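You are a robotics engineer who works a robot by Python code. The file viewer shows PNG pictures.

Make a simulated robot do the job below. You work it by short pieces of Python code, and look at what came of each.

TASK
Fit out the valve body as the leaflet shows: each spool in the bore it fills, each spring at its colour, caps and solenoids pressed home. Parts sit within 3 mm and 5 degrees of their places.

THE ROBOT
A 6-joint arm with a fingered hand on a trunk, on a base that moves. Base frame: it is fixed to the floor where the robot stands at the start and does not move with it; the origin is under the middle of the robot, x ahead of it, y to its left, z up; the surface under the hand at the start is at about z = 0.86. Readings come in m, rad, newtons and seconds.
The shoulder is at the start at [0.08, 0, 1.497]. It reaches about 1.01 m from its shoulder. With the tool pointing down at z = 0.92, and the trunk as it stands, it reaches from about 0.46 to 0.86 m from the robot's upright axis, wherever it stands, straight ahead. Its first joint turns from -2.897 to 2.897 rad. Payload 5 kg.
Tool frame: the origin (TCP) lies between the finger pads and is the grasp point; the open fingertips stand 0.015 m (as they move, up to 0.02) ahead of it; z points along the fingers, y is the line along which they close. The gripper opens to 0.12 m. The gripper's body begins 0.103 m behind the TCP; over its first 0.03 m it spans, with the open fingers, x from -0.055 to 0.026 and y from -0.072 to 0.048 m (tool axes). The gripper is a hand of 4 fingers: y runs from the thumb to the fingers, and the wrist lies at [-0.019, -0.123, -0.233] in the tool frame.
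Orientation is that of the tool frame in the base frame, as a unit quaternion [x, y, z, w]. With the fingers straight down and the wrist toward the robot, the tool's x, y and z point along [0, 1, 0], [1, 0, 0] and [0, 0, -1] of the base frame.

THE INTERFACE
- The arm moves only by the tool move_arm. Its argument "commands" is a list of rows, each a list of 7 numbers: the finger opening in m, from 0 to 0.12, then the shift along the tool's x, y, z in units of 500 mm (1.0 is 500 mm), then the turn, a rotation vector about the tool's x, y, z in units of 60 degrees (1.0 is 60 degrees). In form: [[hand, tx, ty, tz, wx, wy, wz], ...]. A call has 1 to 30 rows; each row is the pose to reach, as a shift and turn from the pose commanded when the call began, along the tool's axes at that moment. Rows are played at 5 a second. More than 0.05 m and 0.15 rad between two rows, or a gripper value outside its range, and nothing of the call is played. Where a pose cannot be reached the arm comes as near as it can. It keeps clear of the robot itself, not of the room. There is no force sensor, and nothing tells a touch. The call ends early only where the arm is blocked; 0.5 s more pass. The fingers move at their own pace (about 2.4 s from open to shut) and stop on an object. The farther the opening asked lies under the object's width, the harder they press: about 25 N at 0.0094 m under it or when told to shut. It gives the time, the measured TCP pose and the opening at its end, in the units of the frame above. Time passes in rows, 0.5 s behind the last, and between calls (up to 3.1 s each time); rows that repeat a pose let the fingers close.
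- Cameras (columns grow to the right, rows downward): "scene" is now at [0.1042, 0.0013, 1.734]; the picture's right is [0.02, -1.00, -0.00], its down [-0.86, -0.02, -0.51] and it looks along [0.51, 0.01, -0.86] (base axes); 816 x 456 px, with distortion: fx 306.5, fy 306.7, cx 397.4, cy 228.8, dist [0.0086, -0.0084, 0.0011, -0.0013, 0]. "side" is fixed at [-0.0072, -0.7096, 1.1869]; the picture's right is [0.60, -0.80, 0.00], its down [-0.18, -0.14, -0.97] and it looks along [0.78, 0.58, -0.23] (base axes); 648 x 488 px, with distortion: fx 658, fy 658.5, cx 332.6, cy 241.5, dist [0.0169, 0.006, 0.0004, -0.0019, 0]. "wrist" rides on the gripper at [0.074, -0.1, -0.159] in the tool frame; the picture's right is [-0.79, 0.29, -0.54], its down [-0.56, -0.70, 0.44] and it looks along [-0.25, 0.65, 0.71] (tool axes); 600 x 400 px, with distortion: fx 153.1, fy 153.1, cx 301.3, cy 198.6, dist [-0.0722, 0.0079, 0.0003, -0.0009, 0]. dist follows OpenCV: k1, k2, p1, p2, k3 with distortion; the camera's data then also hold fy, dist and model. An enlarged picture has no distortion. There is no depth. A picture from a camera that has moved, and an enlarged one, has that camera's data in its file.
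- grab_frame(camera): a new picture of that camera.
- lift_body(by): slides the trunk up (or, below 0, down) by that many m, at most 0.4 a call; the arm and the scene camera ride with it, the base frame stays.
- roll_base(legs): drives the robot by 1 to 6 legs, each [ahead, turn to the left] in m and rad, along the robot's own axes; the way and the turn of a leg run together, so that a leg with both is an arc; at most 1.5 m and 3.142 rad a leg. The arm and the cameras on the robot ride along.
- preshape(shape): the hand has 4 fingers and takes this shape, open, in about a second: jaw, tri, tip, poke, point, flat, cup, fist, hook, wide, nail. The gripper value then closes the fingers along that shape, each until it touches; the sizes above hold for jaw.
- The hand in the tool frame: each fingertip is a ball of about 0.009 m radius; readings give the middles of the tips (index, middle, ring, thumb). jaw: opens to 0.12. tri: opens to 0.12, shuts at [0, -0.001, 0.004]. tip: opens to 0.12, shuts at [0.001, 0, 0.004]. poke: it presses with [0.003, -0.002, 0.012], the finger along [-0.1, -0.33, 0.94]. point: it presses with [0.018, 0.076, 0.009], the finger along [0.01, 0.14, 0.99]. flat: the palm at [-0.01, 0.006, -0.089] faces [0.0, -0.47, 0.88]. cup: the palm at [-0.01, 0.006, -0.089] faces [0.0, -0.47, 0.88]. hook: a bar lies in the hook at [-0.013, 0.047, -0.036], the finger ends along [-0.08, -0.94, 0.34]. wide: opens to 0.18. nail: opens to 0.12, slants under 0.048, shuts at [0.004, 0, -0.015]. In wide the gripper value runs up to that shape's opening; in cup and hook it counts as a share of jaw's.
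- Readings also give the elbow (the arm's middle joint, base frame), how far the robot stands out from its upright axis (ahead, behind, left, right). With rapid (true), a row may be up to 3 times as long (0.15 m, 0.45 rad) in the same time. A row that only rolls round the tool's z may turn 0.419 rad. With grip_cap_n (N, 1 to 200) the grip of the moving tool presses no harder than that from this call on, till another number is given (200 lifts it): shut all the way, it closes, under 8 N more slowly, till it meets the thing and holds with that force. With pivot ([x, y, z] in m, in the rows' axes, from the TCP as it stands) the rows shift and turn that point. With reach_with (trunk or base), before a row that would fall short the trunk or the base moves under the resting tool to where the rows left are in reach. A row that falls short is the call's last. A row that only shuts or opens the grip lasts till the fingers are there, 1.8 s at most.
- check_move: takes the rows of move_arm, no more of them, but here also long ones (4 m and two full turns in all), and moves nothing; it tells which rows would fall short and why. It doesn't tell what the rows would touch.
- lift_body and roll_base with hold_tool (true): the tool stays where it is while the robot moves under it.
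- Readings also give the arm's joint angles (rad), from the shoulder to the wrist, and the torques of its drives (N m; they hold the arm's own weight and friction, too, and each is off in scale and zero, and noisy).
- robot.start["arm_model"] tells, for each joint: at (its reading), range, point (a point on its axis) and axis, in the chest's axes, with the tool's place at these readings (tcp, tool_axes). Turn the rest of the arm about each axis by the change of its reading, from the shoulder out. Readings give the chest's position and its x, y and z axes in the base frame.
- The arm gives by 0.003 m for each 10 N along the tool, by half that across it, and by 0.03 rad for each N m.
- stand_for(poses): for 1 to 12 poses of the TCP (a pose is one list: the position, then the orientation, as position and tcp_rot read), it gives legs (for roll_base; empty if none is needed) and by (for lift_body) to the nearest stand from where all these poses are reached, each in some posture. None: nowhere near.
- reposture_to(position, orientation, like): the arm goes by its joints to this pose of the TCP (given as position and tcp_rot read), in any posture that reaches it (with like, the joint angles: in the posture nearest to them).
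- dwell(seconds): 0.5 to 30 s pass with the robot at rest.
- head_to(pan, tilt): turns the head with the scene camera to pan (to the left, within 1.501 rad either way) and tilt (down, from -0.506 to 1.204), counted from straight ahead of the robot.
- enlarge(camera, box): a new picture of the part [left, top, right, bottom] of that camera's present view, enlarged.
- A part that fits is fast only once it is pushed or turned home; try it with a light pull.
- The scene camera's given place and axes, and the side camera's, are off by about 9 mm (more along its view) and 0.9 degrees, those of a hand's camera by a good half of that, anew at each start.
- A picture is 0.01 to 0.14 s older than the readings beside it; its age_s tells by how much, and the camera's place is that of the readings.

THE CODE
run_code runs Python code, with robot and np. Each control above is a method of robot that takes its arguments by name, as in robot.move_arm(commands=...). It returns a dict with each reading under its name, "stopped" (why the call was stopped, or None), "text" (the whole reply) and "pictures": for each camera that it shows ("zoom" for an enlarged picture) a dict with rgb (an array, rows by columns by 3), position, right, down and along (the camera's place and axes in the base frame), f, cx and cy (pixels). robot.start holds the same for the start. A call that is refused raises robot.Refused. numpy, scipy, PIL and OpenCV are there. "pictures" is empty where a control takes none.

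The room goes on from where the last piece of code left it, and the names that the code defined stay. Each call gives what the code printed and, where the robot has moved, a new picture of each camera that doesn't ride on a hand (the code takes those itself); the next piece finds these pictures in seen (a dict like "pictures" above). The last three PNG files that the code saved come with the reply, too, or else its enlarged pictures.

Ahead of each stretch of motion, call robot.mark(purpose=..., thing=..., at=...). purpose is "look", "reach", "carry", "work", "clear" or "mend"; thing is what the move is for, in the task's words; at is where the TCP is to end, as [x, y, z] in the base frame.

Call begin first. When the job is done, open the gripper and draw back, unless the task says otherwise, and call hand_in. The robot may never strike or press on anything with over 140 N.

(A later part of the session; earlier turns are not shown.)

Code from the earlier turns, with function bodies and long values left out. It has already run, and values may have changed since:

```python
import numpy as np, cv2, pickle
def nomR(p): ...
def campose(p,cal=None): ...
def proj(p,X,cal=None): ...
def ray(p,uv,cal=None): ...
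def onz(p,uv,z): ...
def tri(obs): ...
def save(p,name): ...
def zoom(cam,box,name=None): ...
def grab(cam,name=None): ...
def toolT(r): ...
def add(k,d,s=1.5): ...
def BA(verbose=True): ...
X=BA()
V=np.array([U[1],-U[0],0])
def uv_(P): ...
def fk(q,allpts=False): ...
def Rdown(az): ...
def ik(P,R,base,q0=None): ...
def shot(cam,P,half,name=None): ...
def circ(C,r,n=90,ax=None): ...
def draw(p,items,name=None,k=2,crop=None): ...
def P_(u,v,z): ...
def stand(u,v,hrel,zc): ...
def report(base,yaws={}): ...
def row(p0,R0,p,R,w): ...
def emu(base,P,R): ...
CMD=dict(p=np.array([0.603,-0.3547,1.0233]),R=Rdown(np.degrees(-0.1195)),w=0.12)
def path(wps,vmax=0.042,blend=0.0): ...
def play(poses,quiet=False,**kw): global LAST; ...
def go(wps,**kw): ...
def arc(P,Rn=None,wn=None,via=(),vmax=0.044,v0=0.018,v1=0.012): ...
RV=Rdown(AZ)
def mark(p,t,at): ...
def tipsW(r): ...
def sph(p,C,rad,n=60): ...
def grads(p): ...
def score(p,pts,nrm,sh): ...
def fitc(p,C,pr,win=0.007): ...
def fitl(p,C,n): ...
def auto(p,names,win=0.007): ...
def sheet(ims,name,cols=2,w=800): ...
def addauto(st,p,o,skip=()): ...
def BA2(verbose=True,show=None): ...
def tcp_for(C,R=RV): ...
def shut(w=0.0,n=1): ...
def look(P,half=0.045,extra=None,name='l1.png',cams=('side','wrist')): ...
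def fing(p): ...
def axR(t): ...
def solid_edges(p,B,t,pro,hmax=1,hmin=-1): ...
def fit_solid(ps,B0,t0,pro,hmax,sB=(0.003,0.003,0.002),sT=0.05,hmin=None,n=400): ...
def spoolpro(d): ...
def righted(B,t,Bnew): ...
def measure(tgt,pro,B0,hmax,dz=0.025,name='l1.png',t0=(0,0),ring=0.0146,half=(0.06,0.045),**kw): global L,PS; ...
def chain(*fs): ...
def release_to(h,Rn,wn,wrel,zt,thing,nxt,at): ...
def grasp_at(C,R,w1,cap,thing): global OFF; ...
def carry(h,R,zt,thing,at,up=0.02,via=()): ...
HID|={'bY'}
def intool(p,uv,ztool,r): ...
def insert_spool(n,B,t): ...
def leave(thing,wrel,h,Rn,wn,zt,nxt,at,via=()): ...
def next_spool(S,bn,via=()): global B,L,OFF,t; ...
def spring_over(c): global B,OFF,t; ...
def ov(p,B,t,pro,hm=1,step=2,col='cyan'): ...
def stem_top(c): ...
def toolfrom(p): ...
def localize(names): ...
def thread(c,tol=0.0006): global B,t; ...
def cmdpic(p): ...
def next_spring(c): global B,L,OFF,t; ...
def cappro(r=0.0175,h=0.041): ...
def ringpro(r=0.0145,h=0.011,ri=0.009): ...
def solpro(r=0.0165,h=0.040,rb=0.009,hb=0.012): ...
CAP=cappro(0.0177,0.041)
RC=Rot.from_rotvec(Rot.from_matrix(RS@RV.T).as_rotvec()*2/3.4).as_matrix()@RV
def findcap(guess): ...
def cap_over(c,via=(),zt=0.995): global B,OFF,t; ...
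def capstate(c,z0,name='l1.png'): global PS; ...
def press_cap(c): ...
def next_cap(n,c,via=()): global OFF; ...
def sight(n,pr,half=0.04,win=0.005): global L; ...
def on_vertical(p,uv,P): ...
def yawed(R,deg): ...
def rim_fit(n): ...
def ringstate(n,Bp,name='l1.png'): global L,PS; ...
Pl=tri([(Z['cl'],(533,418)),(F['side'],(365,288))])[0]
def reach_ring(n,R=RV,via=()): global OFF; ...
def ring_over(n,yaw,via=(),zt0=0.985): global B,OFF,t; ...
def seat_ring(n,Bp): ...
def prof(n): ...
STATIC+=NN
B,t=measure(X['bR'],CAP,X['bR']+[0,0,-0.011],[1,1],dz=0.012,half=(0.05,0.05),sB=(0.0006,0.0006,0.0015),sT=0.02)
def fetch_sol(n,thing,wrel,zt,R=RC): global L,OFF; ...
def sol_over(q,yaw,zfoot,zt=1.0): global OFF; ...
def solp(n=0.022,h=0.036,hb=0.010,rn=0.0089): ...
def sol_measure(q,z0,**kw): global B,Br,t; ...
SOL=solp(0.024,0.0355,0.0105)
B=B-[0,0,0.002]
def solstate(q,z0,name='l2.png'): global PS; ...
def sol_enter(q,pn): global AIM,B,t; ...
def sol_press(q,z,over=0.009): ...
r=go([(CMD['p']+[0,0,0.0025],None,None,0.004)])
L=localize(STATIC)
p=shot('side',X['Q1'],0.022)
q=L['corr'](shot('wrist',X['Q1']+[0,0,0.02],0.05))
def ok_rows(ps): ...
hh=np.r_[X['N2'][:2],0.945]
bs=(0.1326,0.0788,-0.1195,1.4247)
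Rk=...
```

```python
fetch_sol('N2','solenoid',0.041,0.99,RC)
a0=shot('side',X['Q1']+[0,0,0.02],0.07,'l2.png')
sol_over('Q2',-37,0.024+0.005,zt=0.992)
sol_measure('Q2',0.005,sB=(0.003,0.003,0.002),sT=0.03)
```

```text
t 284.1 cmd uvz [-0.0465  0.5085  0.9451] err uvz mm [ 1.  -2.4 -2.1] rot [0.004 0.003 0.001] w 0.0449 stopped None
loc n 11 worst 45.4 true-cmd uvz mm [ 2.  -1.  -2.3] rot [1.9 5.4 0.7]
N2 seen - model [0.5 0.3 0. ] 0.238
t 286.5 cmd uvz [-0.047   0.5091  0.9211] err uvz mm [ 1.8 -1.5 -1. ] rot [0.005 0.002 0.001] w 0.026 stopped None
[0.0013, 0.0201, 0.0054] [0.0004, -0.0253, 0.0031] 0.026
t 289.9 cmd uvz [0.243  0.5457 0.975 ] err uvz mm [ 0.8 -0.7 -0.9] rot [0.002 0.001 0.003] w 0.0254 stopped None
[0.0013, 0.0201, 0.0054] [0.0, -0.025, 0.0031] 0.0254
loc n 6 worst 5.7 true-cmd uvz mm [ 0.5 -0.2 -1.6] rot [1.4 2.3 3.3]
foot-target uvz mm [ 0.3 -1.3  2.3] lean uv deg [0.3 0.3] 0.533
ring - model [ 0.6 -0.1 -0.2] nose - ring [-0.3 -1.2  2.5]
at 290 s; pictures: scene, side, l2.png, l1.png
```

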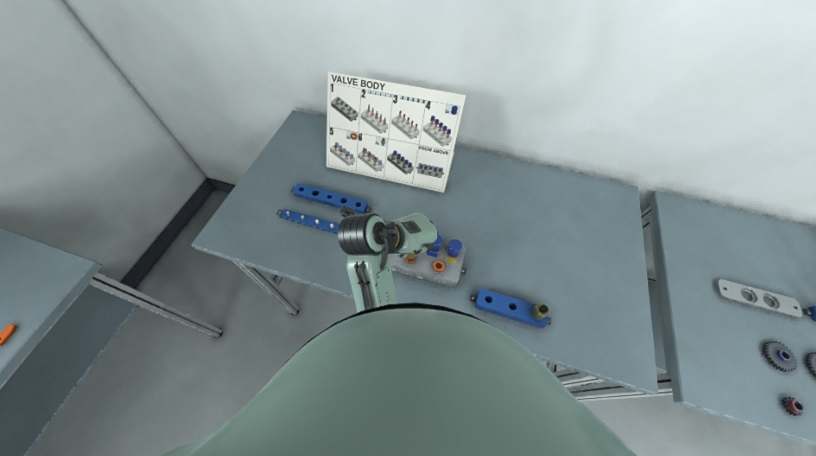

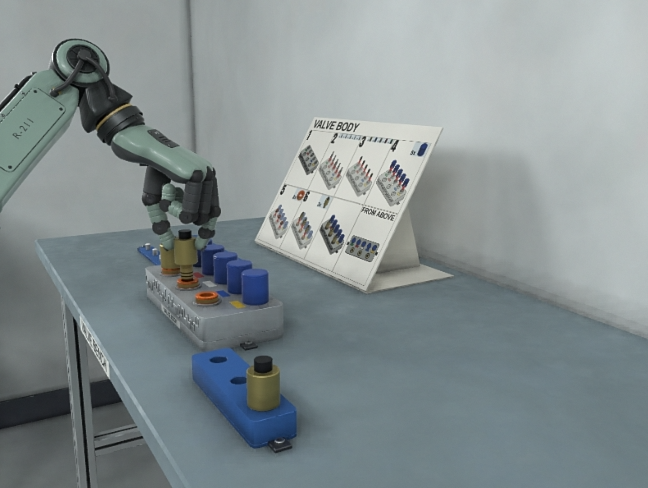

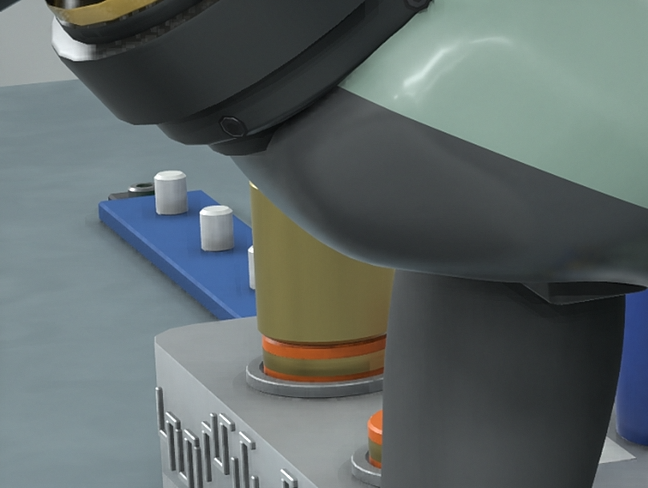

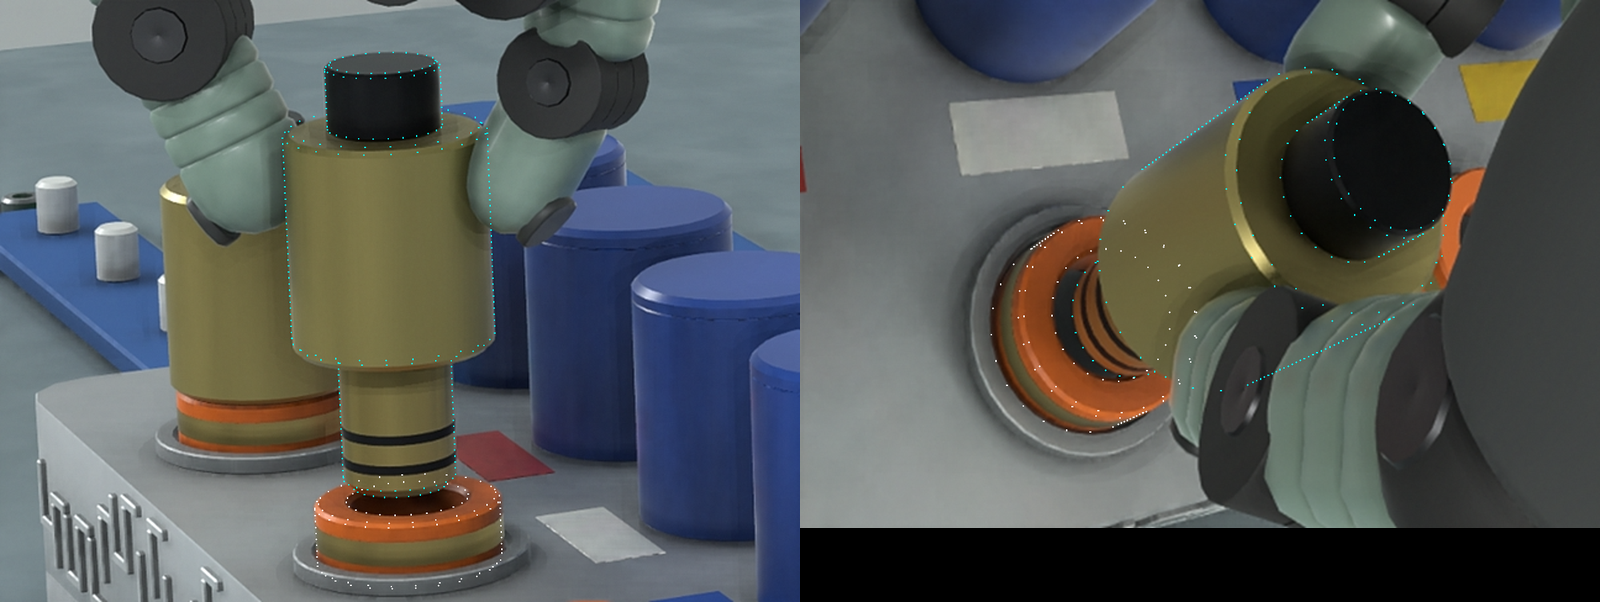

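```python
def sol_enter(q,pn):
    global AIM,B,t
    AIM=np.r_[((Br+X[pn])/2)[:2],X[q][2]]
    if np.linalg.norm((B-AIM)[:2])>0.0017:
        Pn,Rn=righted(B,t,AIM+[0,0,0.002]); go([(Pn,Rn,None,0.005)])
        B,t=measure(X[q],SOL,AIM+[0,0,0.002],[1,1],dz=0.028,half=(0.062,0.05),sB=(0.001,0.001,0.001),sT=0.015,n=150)
        print('off aim',np.round(uv_(B-AIM)*1000,1))
        if np.linalg.norm((B-AIM)[:2])>0.0017: return None
    Pn,Rn=righted(B,t*0,AIM+[0,0,0.001]); mark('work','solenoid',Pn-[0,0,0.024])
    r=go([(Pn,Rn,None,0.003),(Pn-[0,0,0.015],None,None,0.003)]); print(r['fingertips'][0],r['fingertips'][3],r['width'],r['joint torques'])
    return solstate(q,-0.013)
def sol_press(q,z,over=0.009):
    z0=CMD['p']-[0,0,0.023+z]
    r=play(path([(z0-[0,0,over],None,None,0.004)])+[(z0-[0,0,over],CMD['R'],0.0)],grip_cap_n=22); print(r['fingertips'][0],r['fingertips'][3],r['joint torques']); z1=solstate(q,-0.023,'l1.png')
    if z1>-0.0222: return False
    r=go([(z0+[0,0,0.003],None,None,0.006)]); print(r['fingertips'][0],r['fingertips'][3],r['joint torques']); z2=solstate(q,-0.022,'l2.png')
    return z2<z1+0.0008
z=sol_enter('Q2','P2')
if z is not None and z<-0.011: print(sol_press('Q2',z))
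```

```text
t 291.5 cmd uvz [0.2434 0.5471 0.9587] err uvz mm [0.1 0.1 1.1] rot [ 0.     0.002 -0.006] w 0.0251 stopped None
[0.0013, 0.0201, 0.0054] [0.0, -0.025, 0.0031] 0.0251 [-0.15, 7.15, -0.15, 5.96, -1.16, 1.54, 0.0]
nose - ring top [ -0.1  -0.2 -13.4] [-0.5 -0.2] 0.266
t 292.8 cmd uvz [0.2434 0.5471 0.9401] err uvz mm [-1.4 -0.9  9. ] rot [-0.009  0.004 -0.007] w 0.0257 stopped None
[0.0041, 0.02, 0.0048] [0.0, -0.025, 0.0031] [-0.64, 3.6, -0.18, 1.85, 1.37, -0.39, -0.16]
nose - ring top [  0.    0.1 -23.2] [-0.  -0.2] 0.239
t 293.5 cmd uvz [0.2434 0.5471 0.9521] err uvz mm [ 1.  -0.6 -2.9] rot [ 0.003  0.002 -0.001] w 0.0245 stopped None
[0.0012, 0.0204, 0.0053] [-0.001, -0.0241, 0.0029] [0.13, 8.05, -0.39, 6.87, -1.33, 1.89, 0.03]
nose - ring top [ -0.1   0.1 -23. ] [-0.  -0.2] 0.241
True
at 293 s; pictures: scene, side, l1.png, l2.png
```

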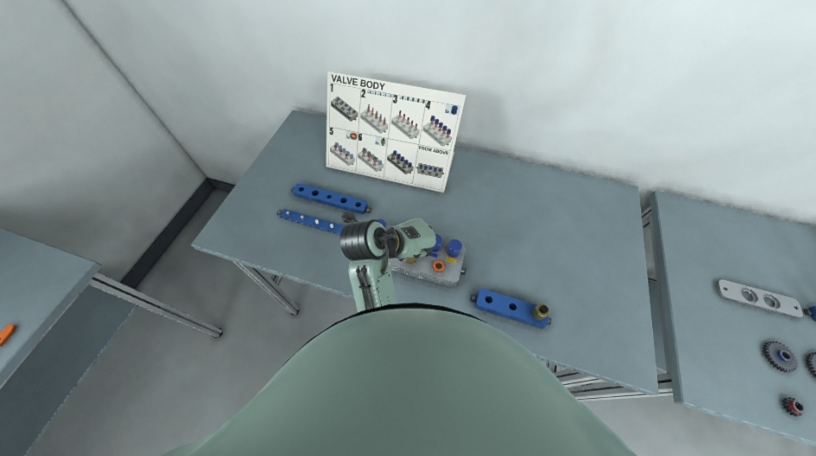

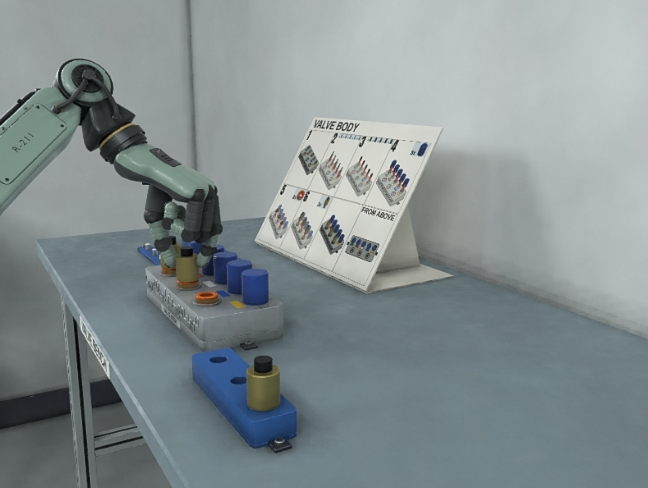

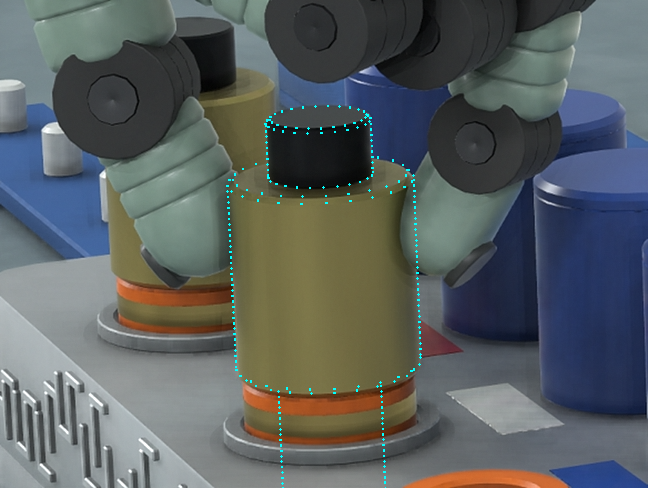

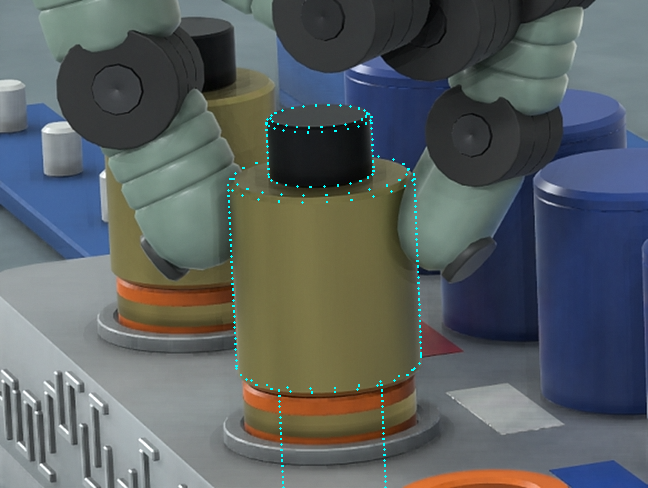

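```python
HID|={'KG','lG'}
fetch_sol('N3','solenoid',0.040,0.99,RC)
sol_over('Q3',0,0.024+0.006,zt=0.992)
sol_measure('Q3',0.005,sB=(0.003,0.003,0.002),sT=0.03)
```

```text
t 298.2 cmd uvz [-0.1085  0.5087  0.9451] err uvz mm [-1.3 -0.7  0.1] rot [-0.004 -0.002 -0.002] w 0.0446 stopped None
loc n 8 worst 86.5 true-cmd uvz mm [ 0.8 -0.7 -0.7] rot [-3.1  0.9 -0.5]
N3 seen - model [0.6 0.3 0. ] 0.238
t 300.7 cmd uvz [-0.1077  0.509   0.9195] err uvz mm [-0.8 -0.7 -0.8] rot [-0.004 -0.002 -0.002] w 0.0267 stopped None
[0.0012, 0.0215, 0.005] [0.0005, -0.0243, 0.0036] 0.0267
t 303.6 cmd uvz [0.1632 0.547  0.9761] err uvz mm [-0.1 -0.7 -1. ] rot [ 0.002  0.002 -0.002] w 0.026 stopped None
[0.0013, 0.0203, 0.005] [0.0005, -0.0243, 0.0036] 0.026
loc n 6 worst 110.0 true-cmd uvz mm [ 0.6 -0.3 -2.2] rot [ 0.8  3.2 -4.7]
foot-target uvz mm [ 0.1 -1.1  3.9] lean uv deg [ 0. -0.] 0.531
ring - model [ 0.9  0.2 -0.4] nose - ring [-0.8 -1.3  4.3]
at 304 s; pictures: scene, side, l1.png
```

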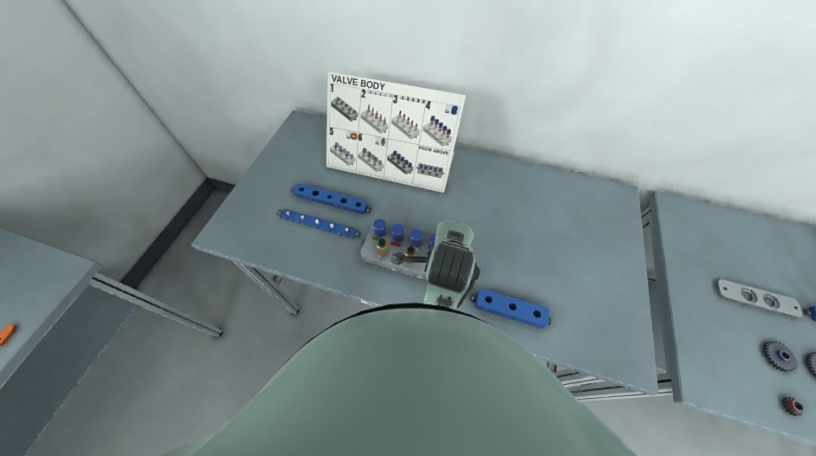

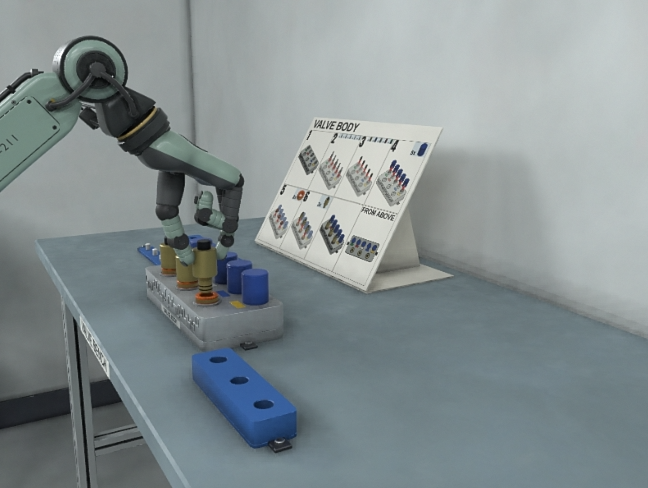

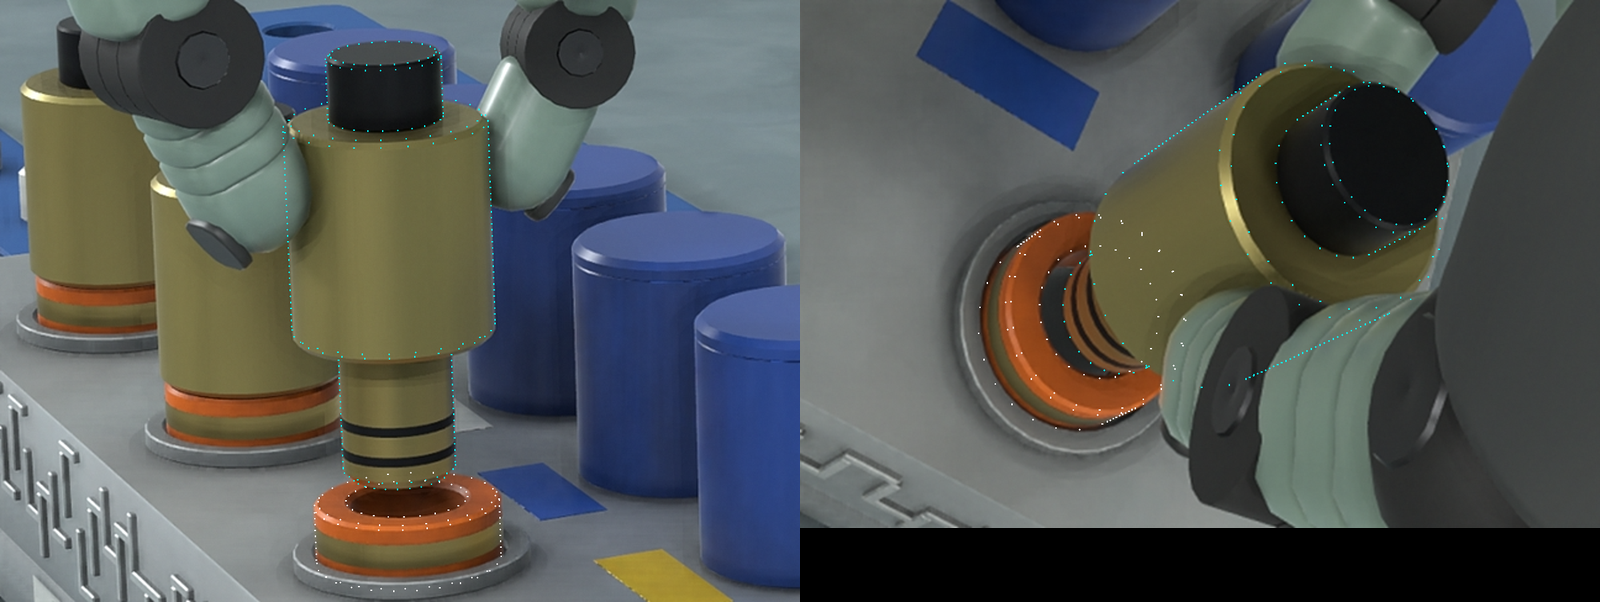

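```python
z=sol_enter('Q3','P3')
if z is not None and z<-0.011: print(sol_press('Q3',z))
```

```text
t 305.4 cmd uvz [0.1637 0.5485 0.9582] err uvz mm [-0.4  0.2  0.5] rot [ 0.001  0.004 -0.002] w 0.0254 stopped None
[0.0013, 0.0203, 0.005] [0.0005, -0.0243, 0.0036] 0.0254 [-0.21, 5.19, 0.02, 6.92, 0.25, 2.32, 0.0]
nose - ring top [ -0.1   0.5 -13.7] [-0.3  0. ] 0.258
t 306.7 cmd uvz [0.1637 0.5485 0.9399] err uvz mm [ 1.3 -0.5  7.5] rot [-0.008  0.003 -0.004] w 0.0248 stopped None
[0.0013, 0.0203, 0.005] [0.0005, -0.0243, 0.0036] [-0.2, 2.54, -0.03, 2.08, 0.1, 0.3, -0.1]
nose - ring top [ -0.1   0.4 -23.4] [-0.1  0.2] 0.232
t 307.4 cmd uvz [0.1637 0.5485 0.9519] err uvz mm [-0.3 -1.4 -3.9] rot [ 0.001  0.001 -0.002] w 0.0241 stopped None
[0.0013, 0.0203, 0.005] [0.0005, -0.0243, 0.0036] [0.06, 6.95, -0.22, 8.85, 0.42, 3.41, 0.04]
nose - ring top [ -0.    0.4 -23.3] [-0.2  0.2] 0.235
True
at 307 s; pictures: scene, side, l1.png, l2.png
```

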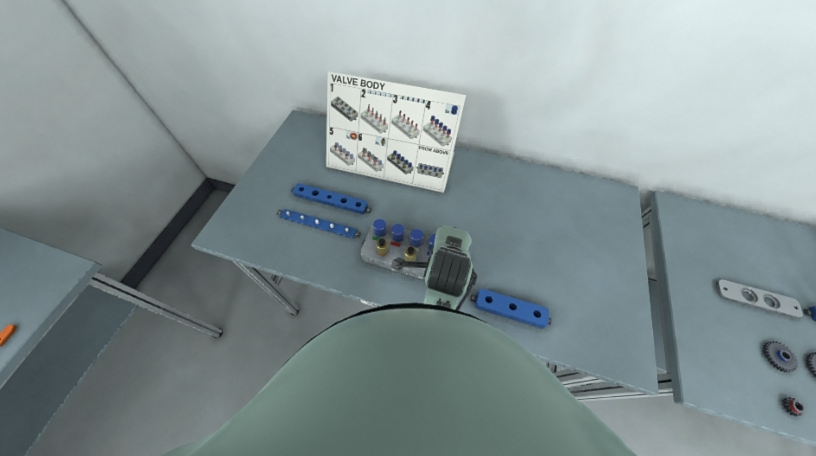

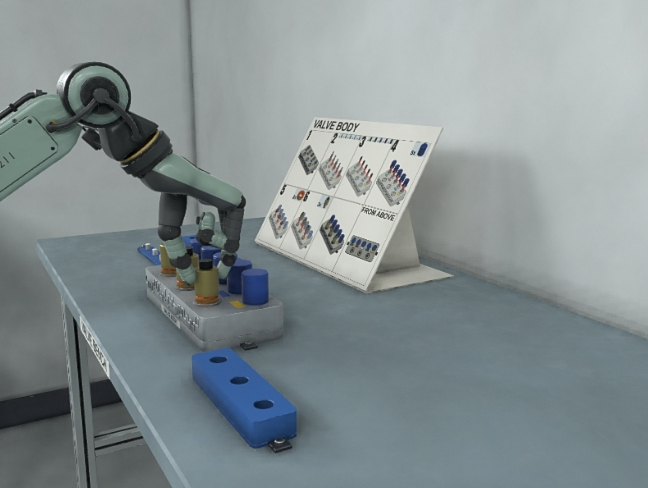

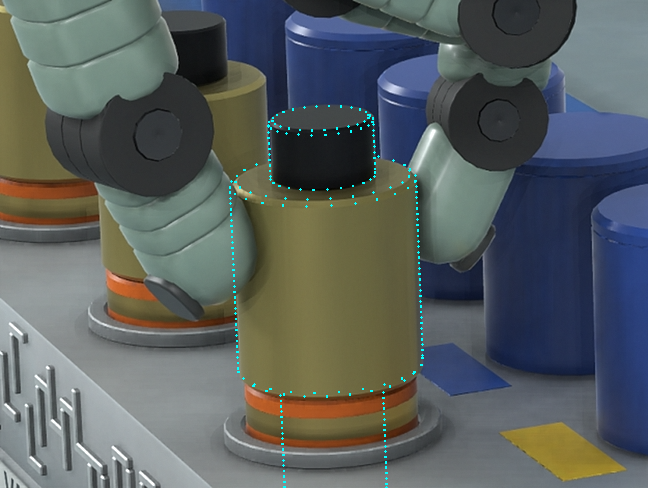

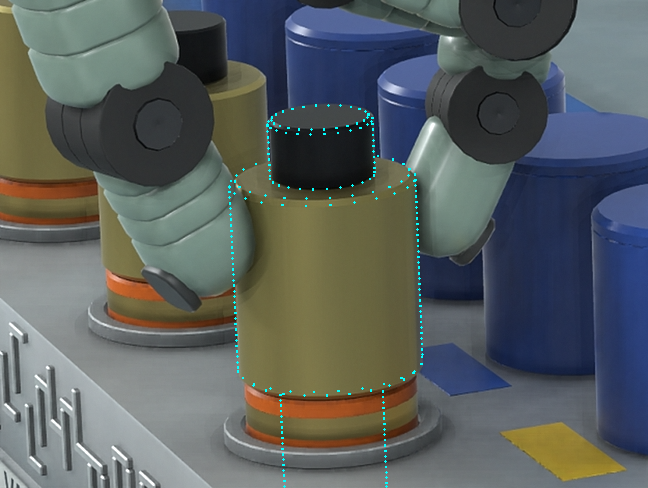

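```python
e=P_(-0.02,0.67,1.07); mark('clear','solenoid',e); play(shut(0.040),quiet=True); p=CMD['p'].copy()
ps=chain(lambda:path([(p+[0,0,0.03],None,None,0.015)]),lambda:arc(e,RV,0.08,via=[np.r_[p[:2],1.04]]))
assert ok_rows(ps); play(ps)
c0=shot('scene',X['bW']-V*0.025+[0,0,0.015],0.16); s0=shot('side',X['bW']-V*0.025+[0,0,0.005],0.105)
it1=[];it2=[]
for c in 'GRWBY':
    tg=np.r_[X['b'+c][:2],0.9063]; P2_=[shot('scene',tg+[0,0,0.02],0.05),shot('side',tg+[0,0,0.025],0.05)]
    Bm,tm,s=fit_solid(P2_,tg,[0,0],CAP,[1,1],hmin=[-1,0.036],sB=(0.001,0.001,0.001),sT=0.03,n=200)
    print('cap',c,np.round(uv_(Bm-tg)*1000,1),'lean',np.round(np.degrees(np.linalg.norm(tm)),1),round(s,2)); it1.append(ov(c0,Bm,tm,CAP))
for q in ('P1','P2','P3'):
    tg=np.r_[X[q][:2],0.894]; P2_=[shot('scene',tg+[0,0,0.04],0.06),shot('side',tg+[0,0,0.045],0.055)]
    Bm,tm,s=fit_solid(P2_,tg,[0,0],SOL,[1,1],hmin=[0.0235,0.0235],sB=(0.001,0.001,0.001),sT=0.02,n=200)
    print('solenoid',q,np.round(uv_(Bm-tg)*1000,1),'lean',np.round(np.degrees(np.linalg.norm(tm)),1),round(s,2))
draw(c0,[],'l1.png',k=1); draw(s0,[],'l2.png',k=2)
lf=shot('scene',P_(0.42,0.89,0.99),0.32); a=proj(lf,Pl); print('leaflet corner px',a); draw(lf,[(Pl,'red')],'l3.png',k=1)
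```

```text
t 311.5 cmd uvz [-0.02  0.67  1.07] err uvz mm [ 1.1 -2.2 -0.7] rot [-0.004  0.002  0.001] w 0.0773 stopped None
cap G [ 0.6 -0.  -0.1] lean 0.4 0.48
cap R [ 0.6  0.  -0.1] lean 0.4 0.53
cap W [ 0.1  0.  -0.1] lean 0.2 0.53
cap B [ 0.5  0.1 -0.2] lean 0.3 0.54
cap Y [ 0.5  0.2 -0.2] lean 0.4 0.53
solenoid P1 [ 0.2  0.5 -0.1] lean 0.2 0.51
solenoid P2 [-0.2  0.1 -0.2] lean 0.1 0.56
solenoid P3 [ 0.1  0.1 -0.3] lean 0.2 0.58
leaflet corner px [605.5112 422.6323]
at 311 s; pictures: scene, side, l1.png, l2.png, l3.png
```

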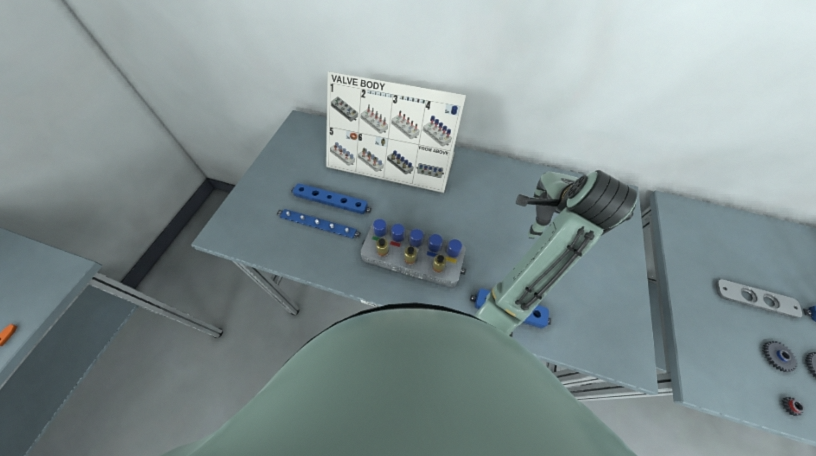

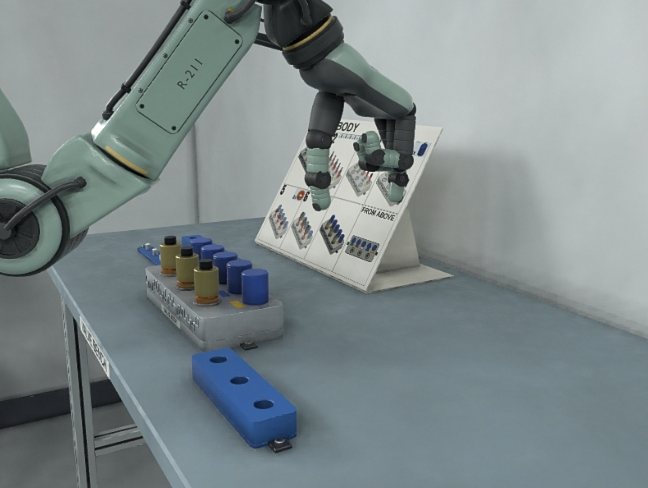

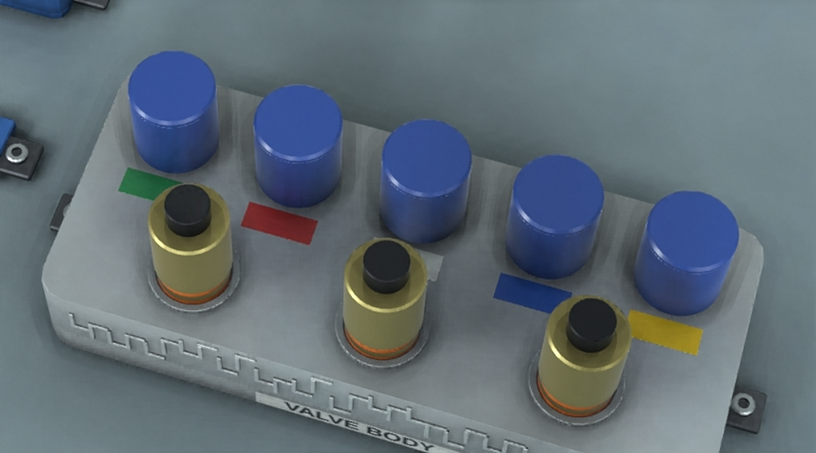

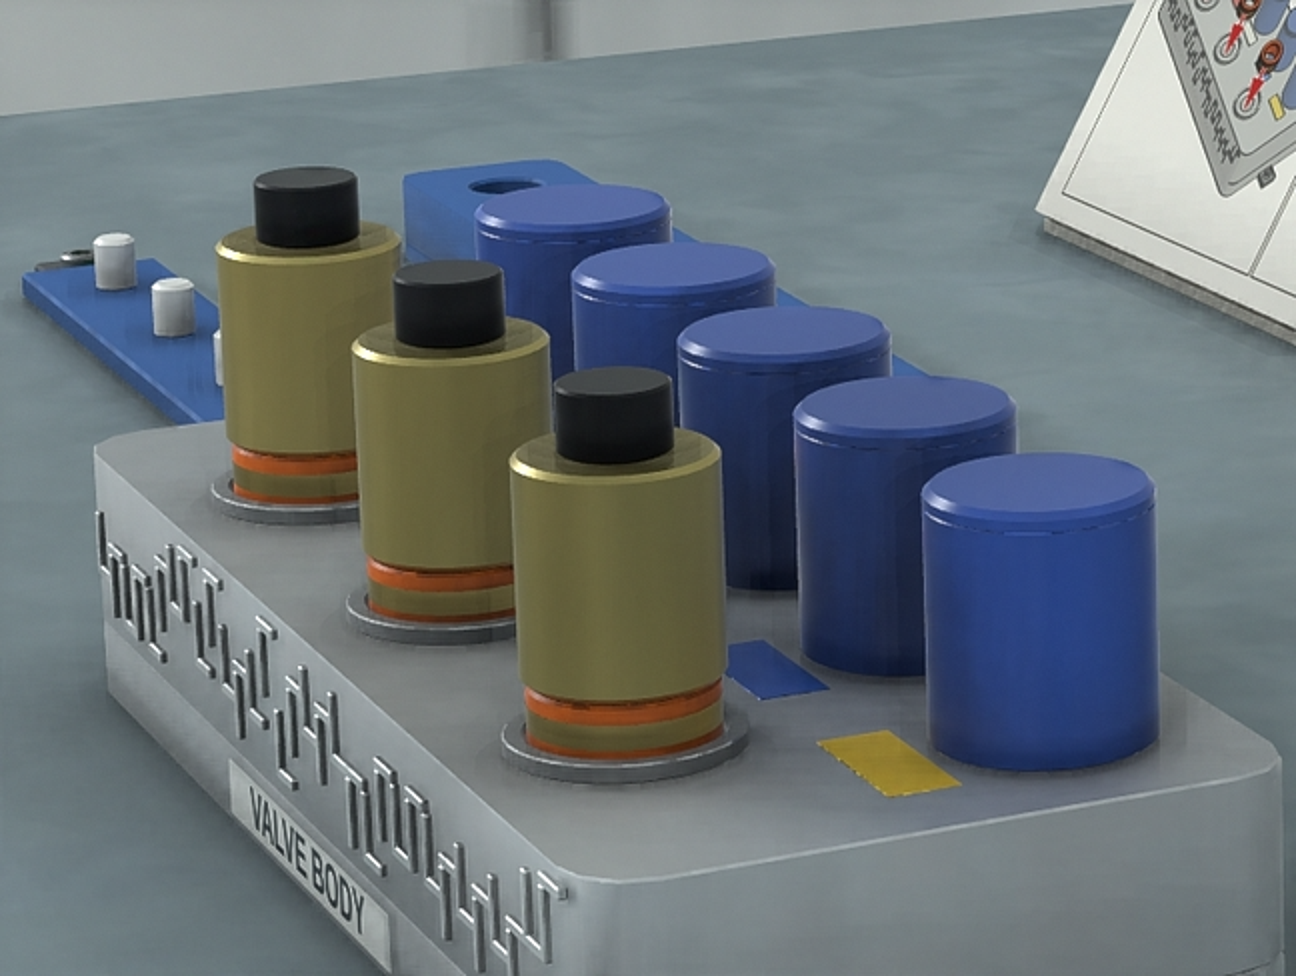

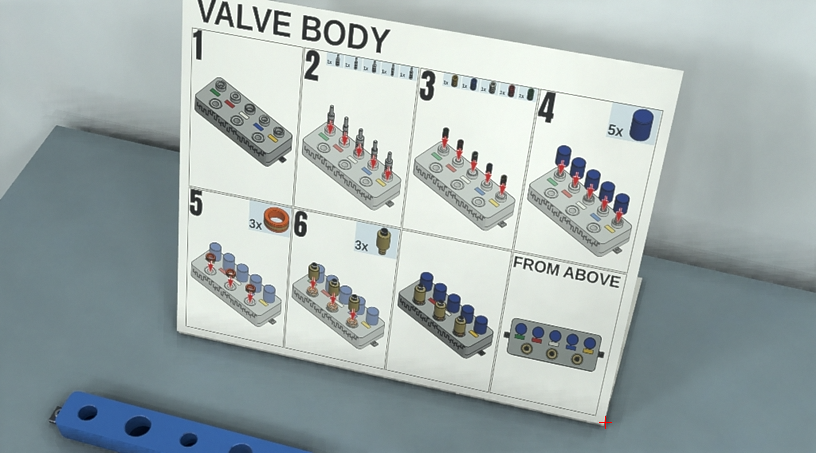

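Request:
hand_in()

```text
Handed in.
```

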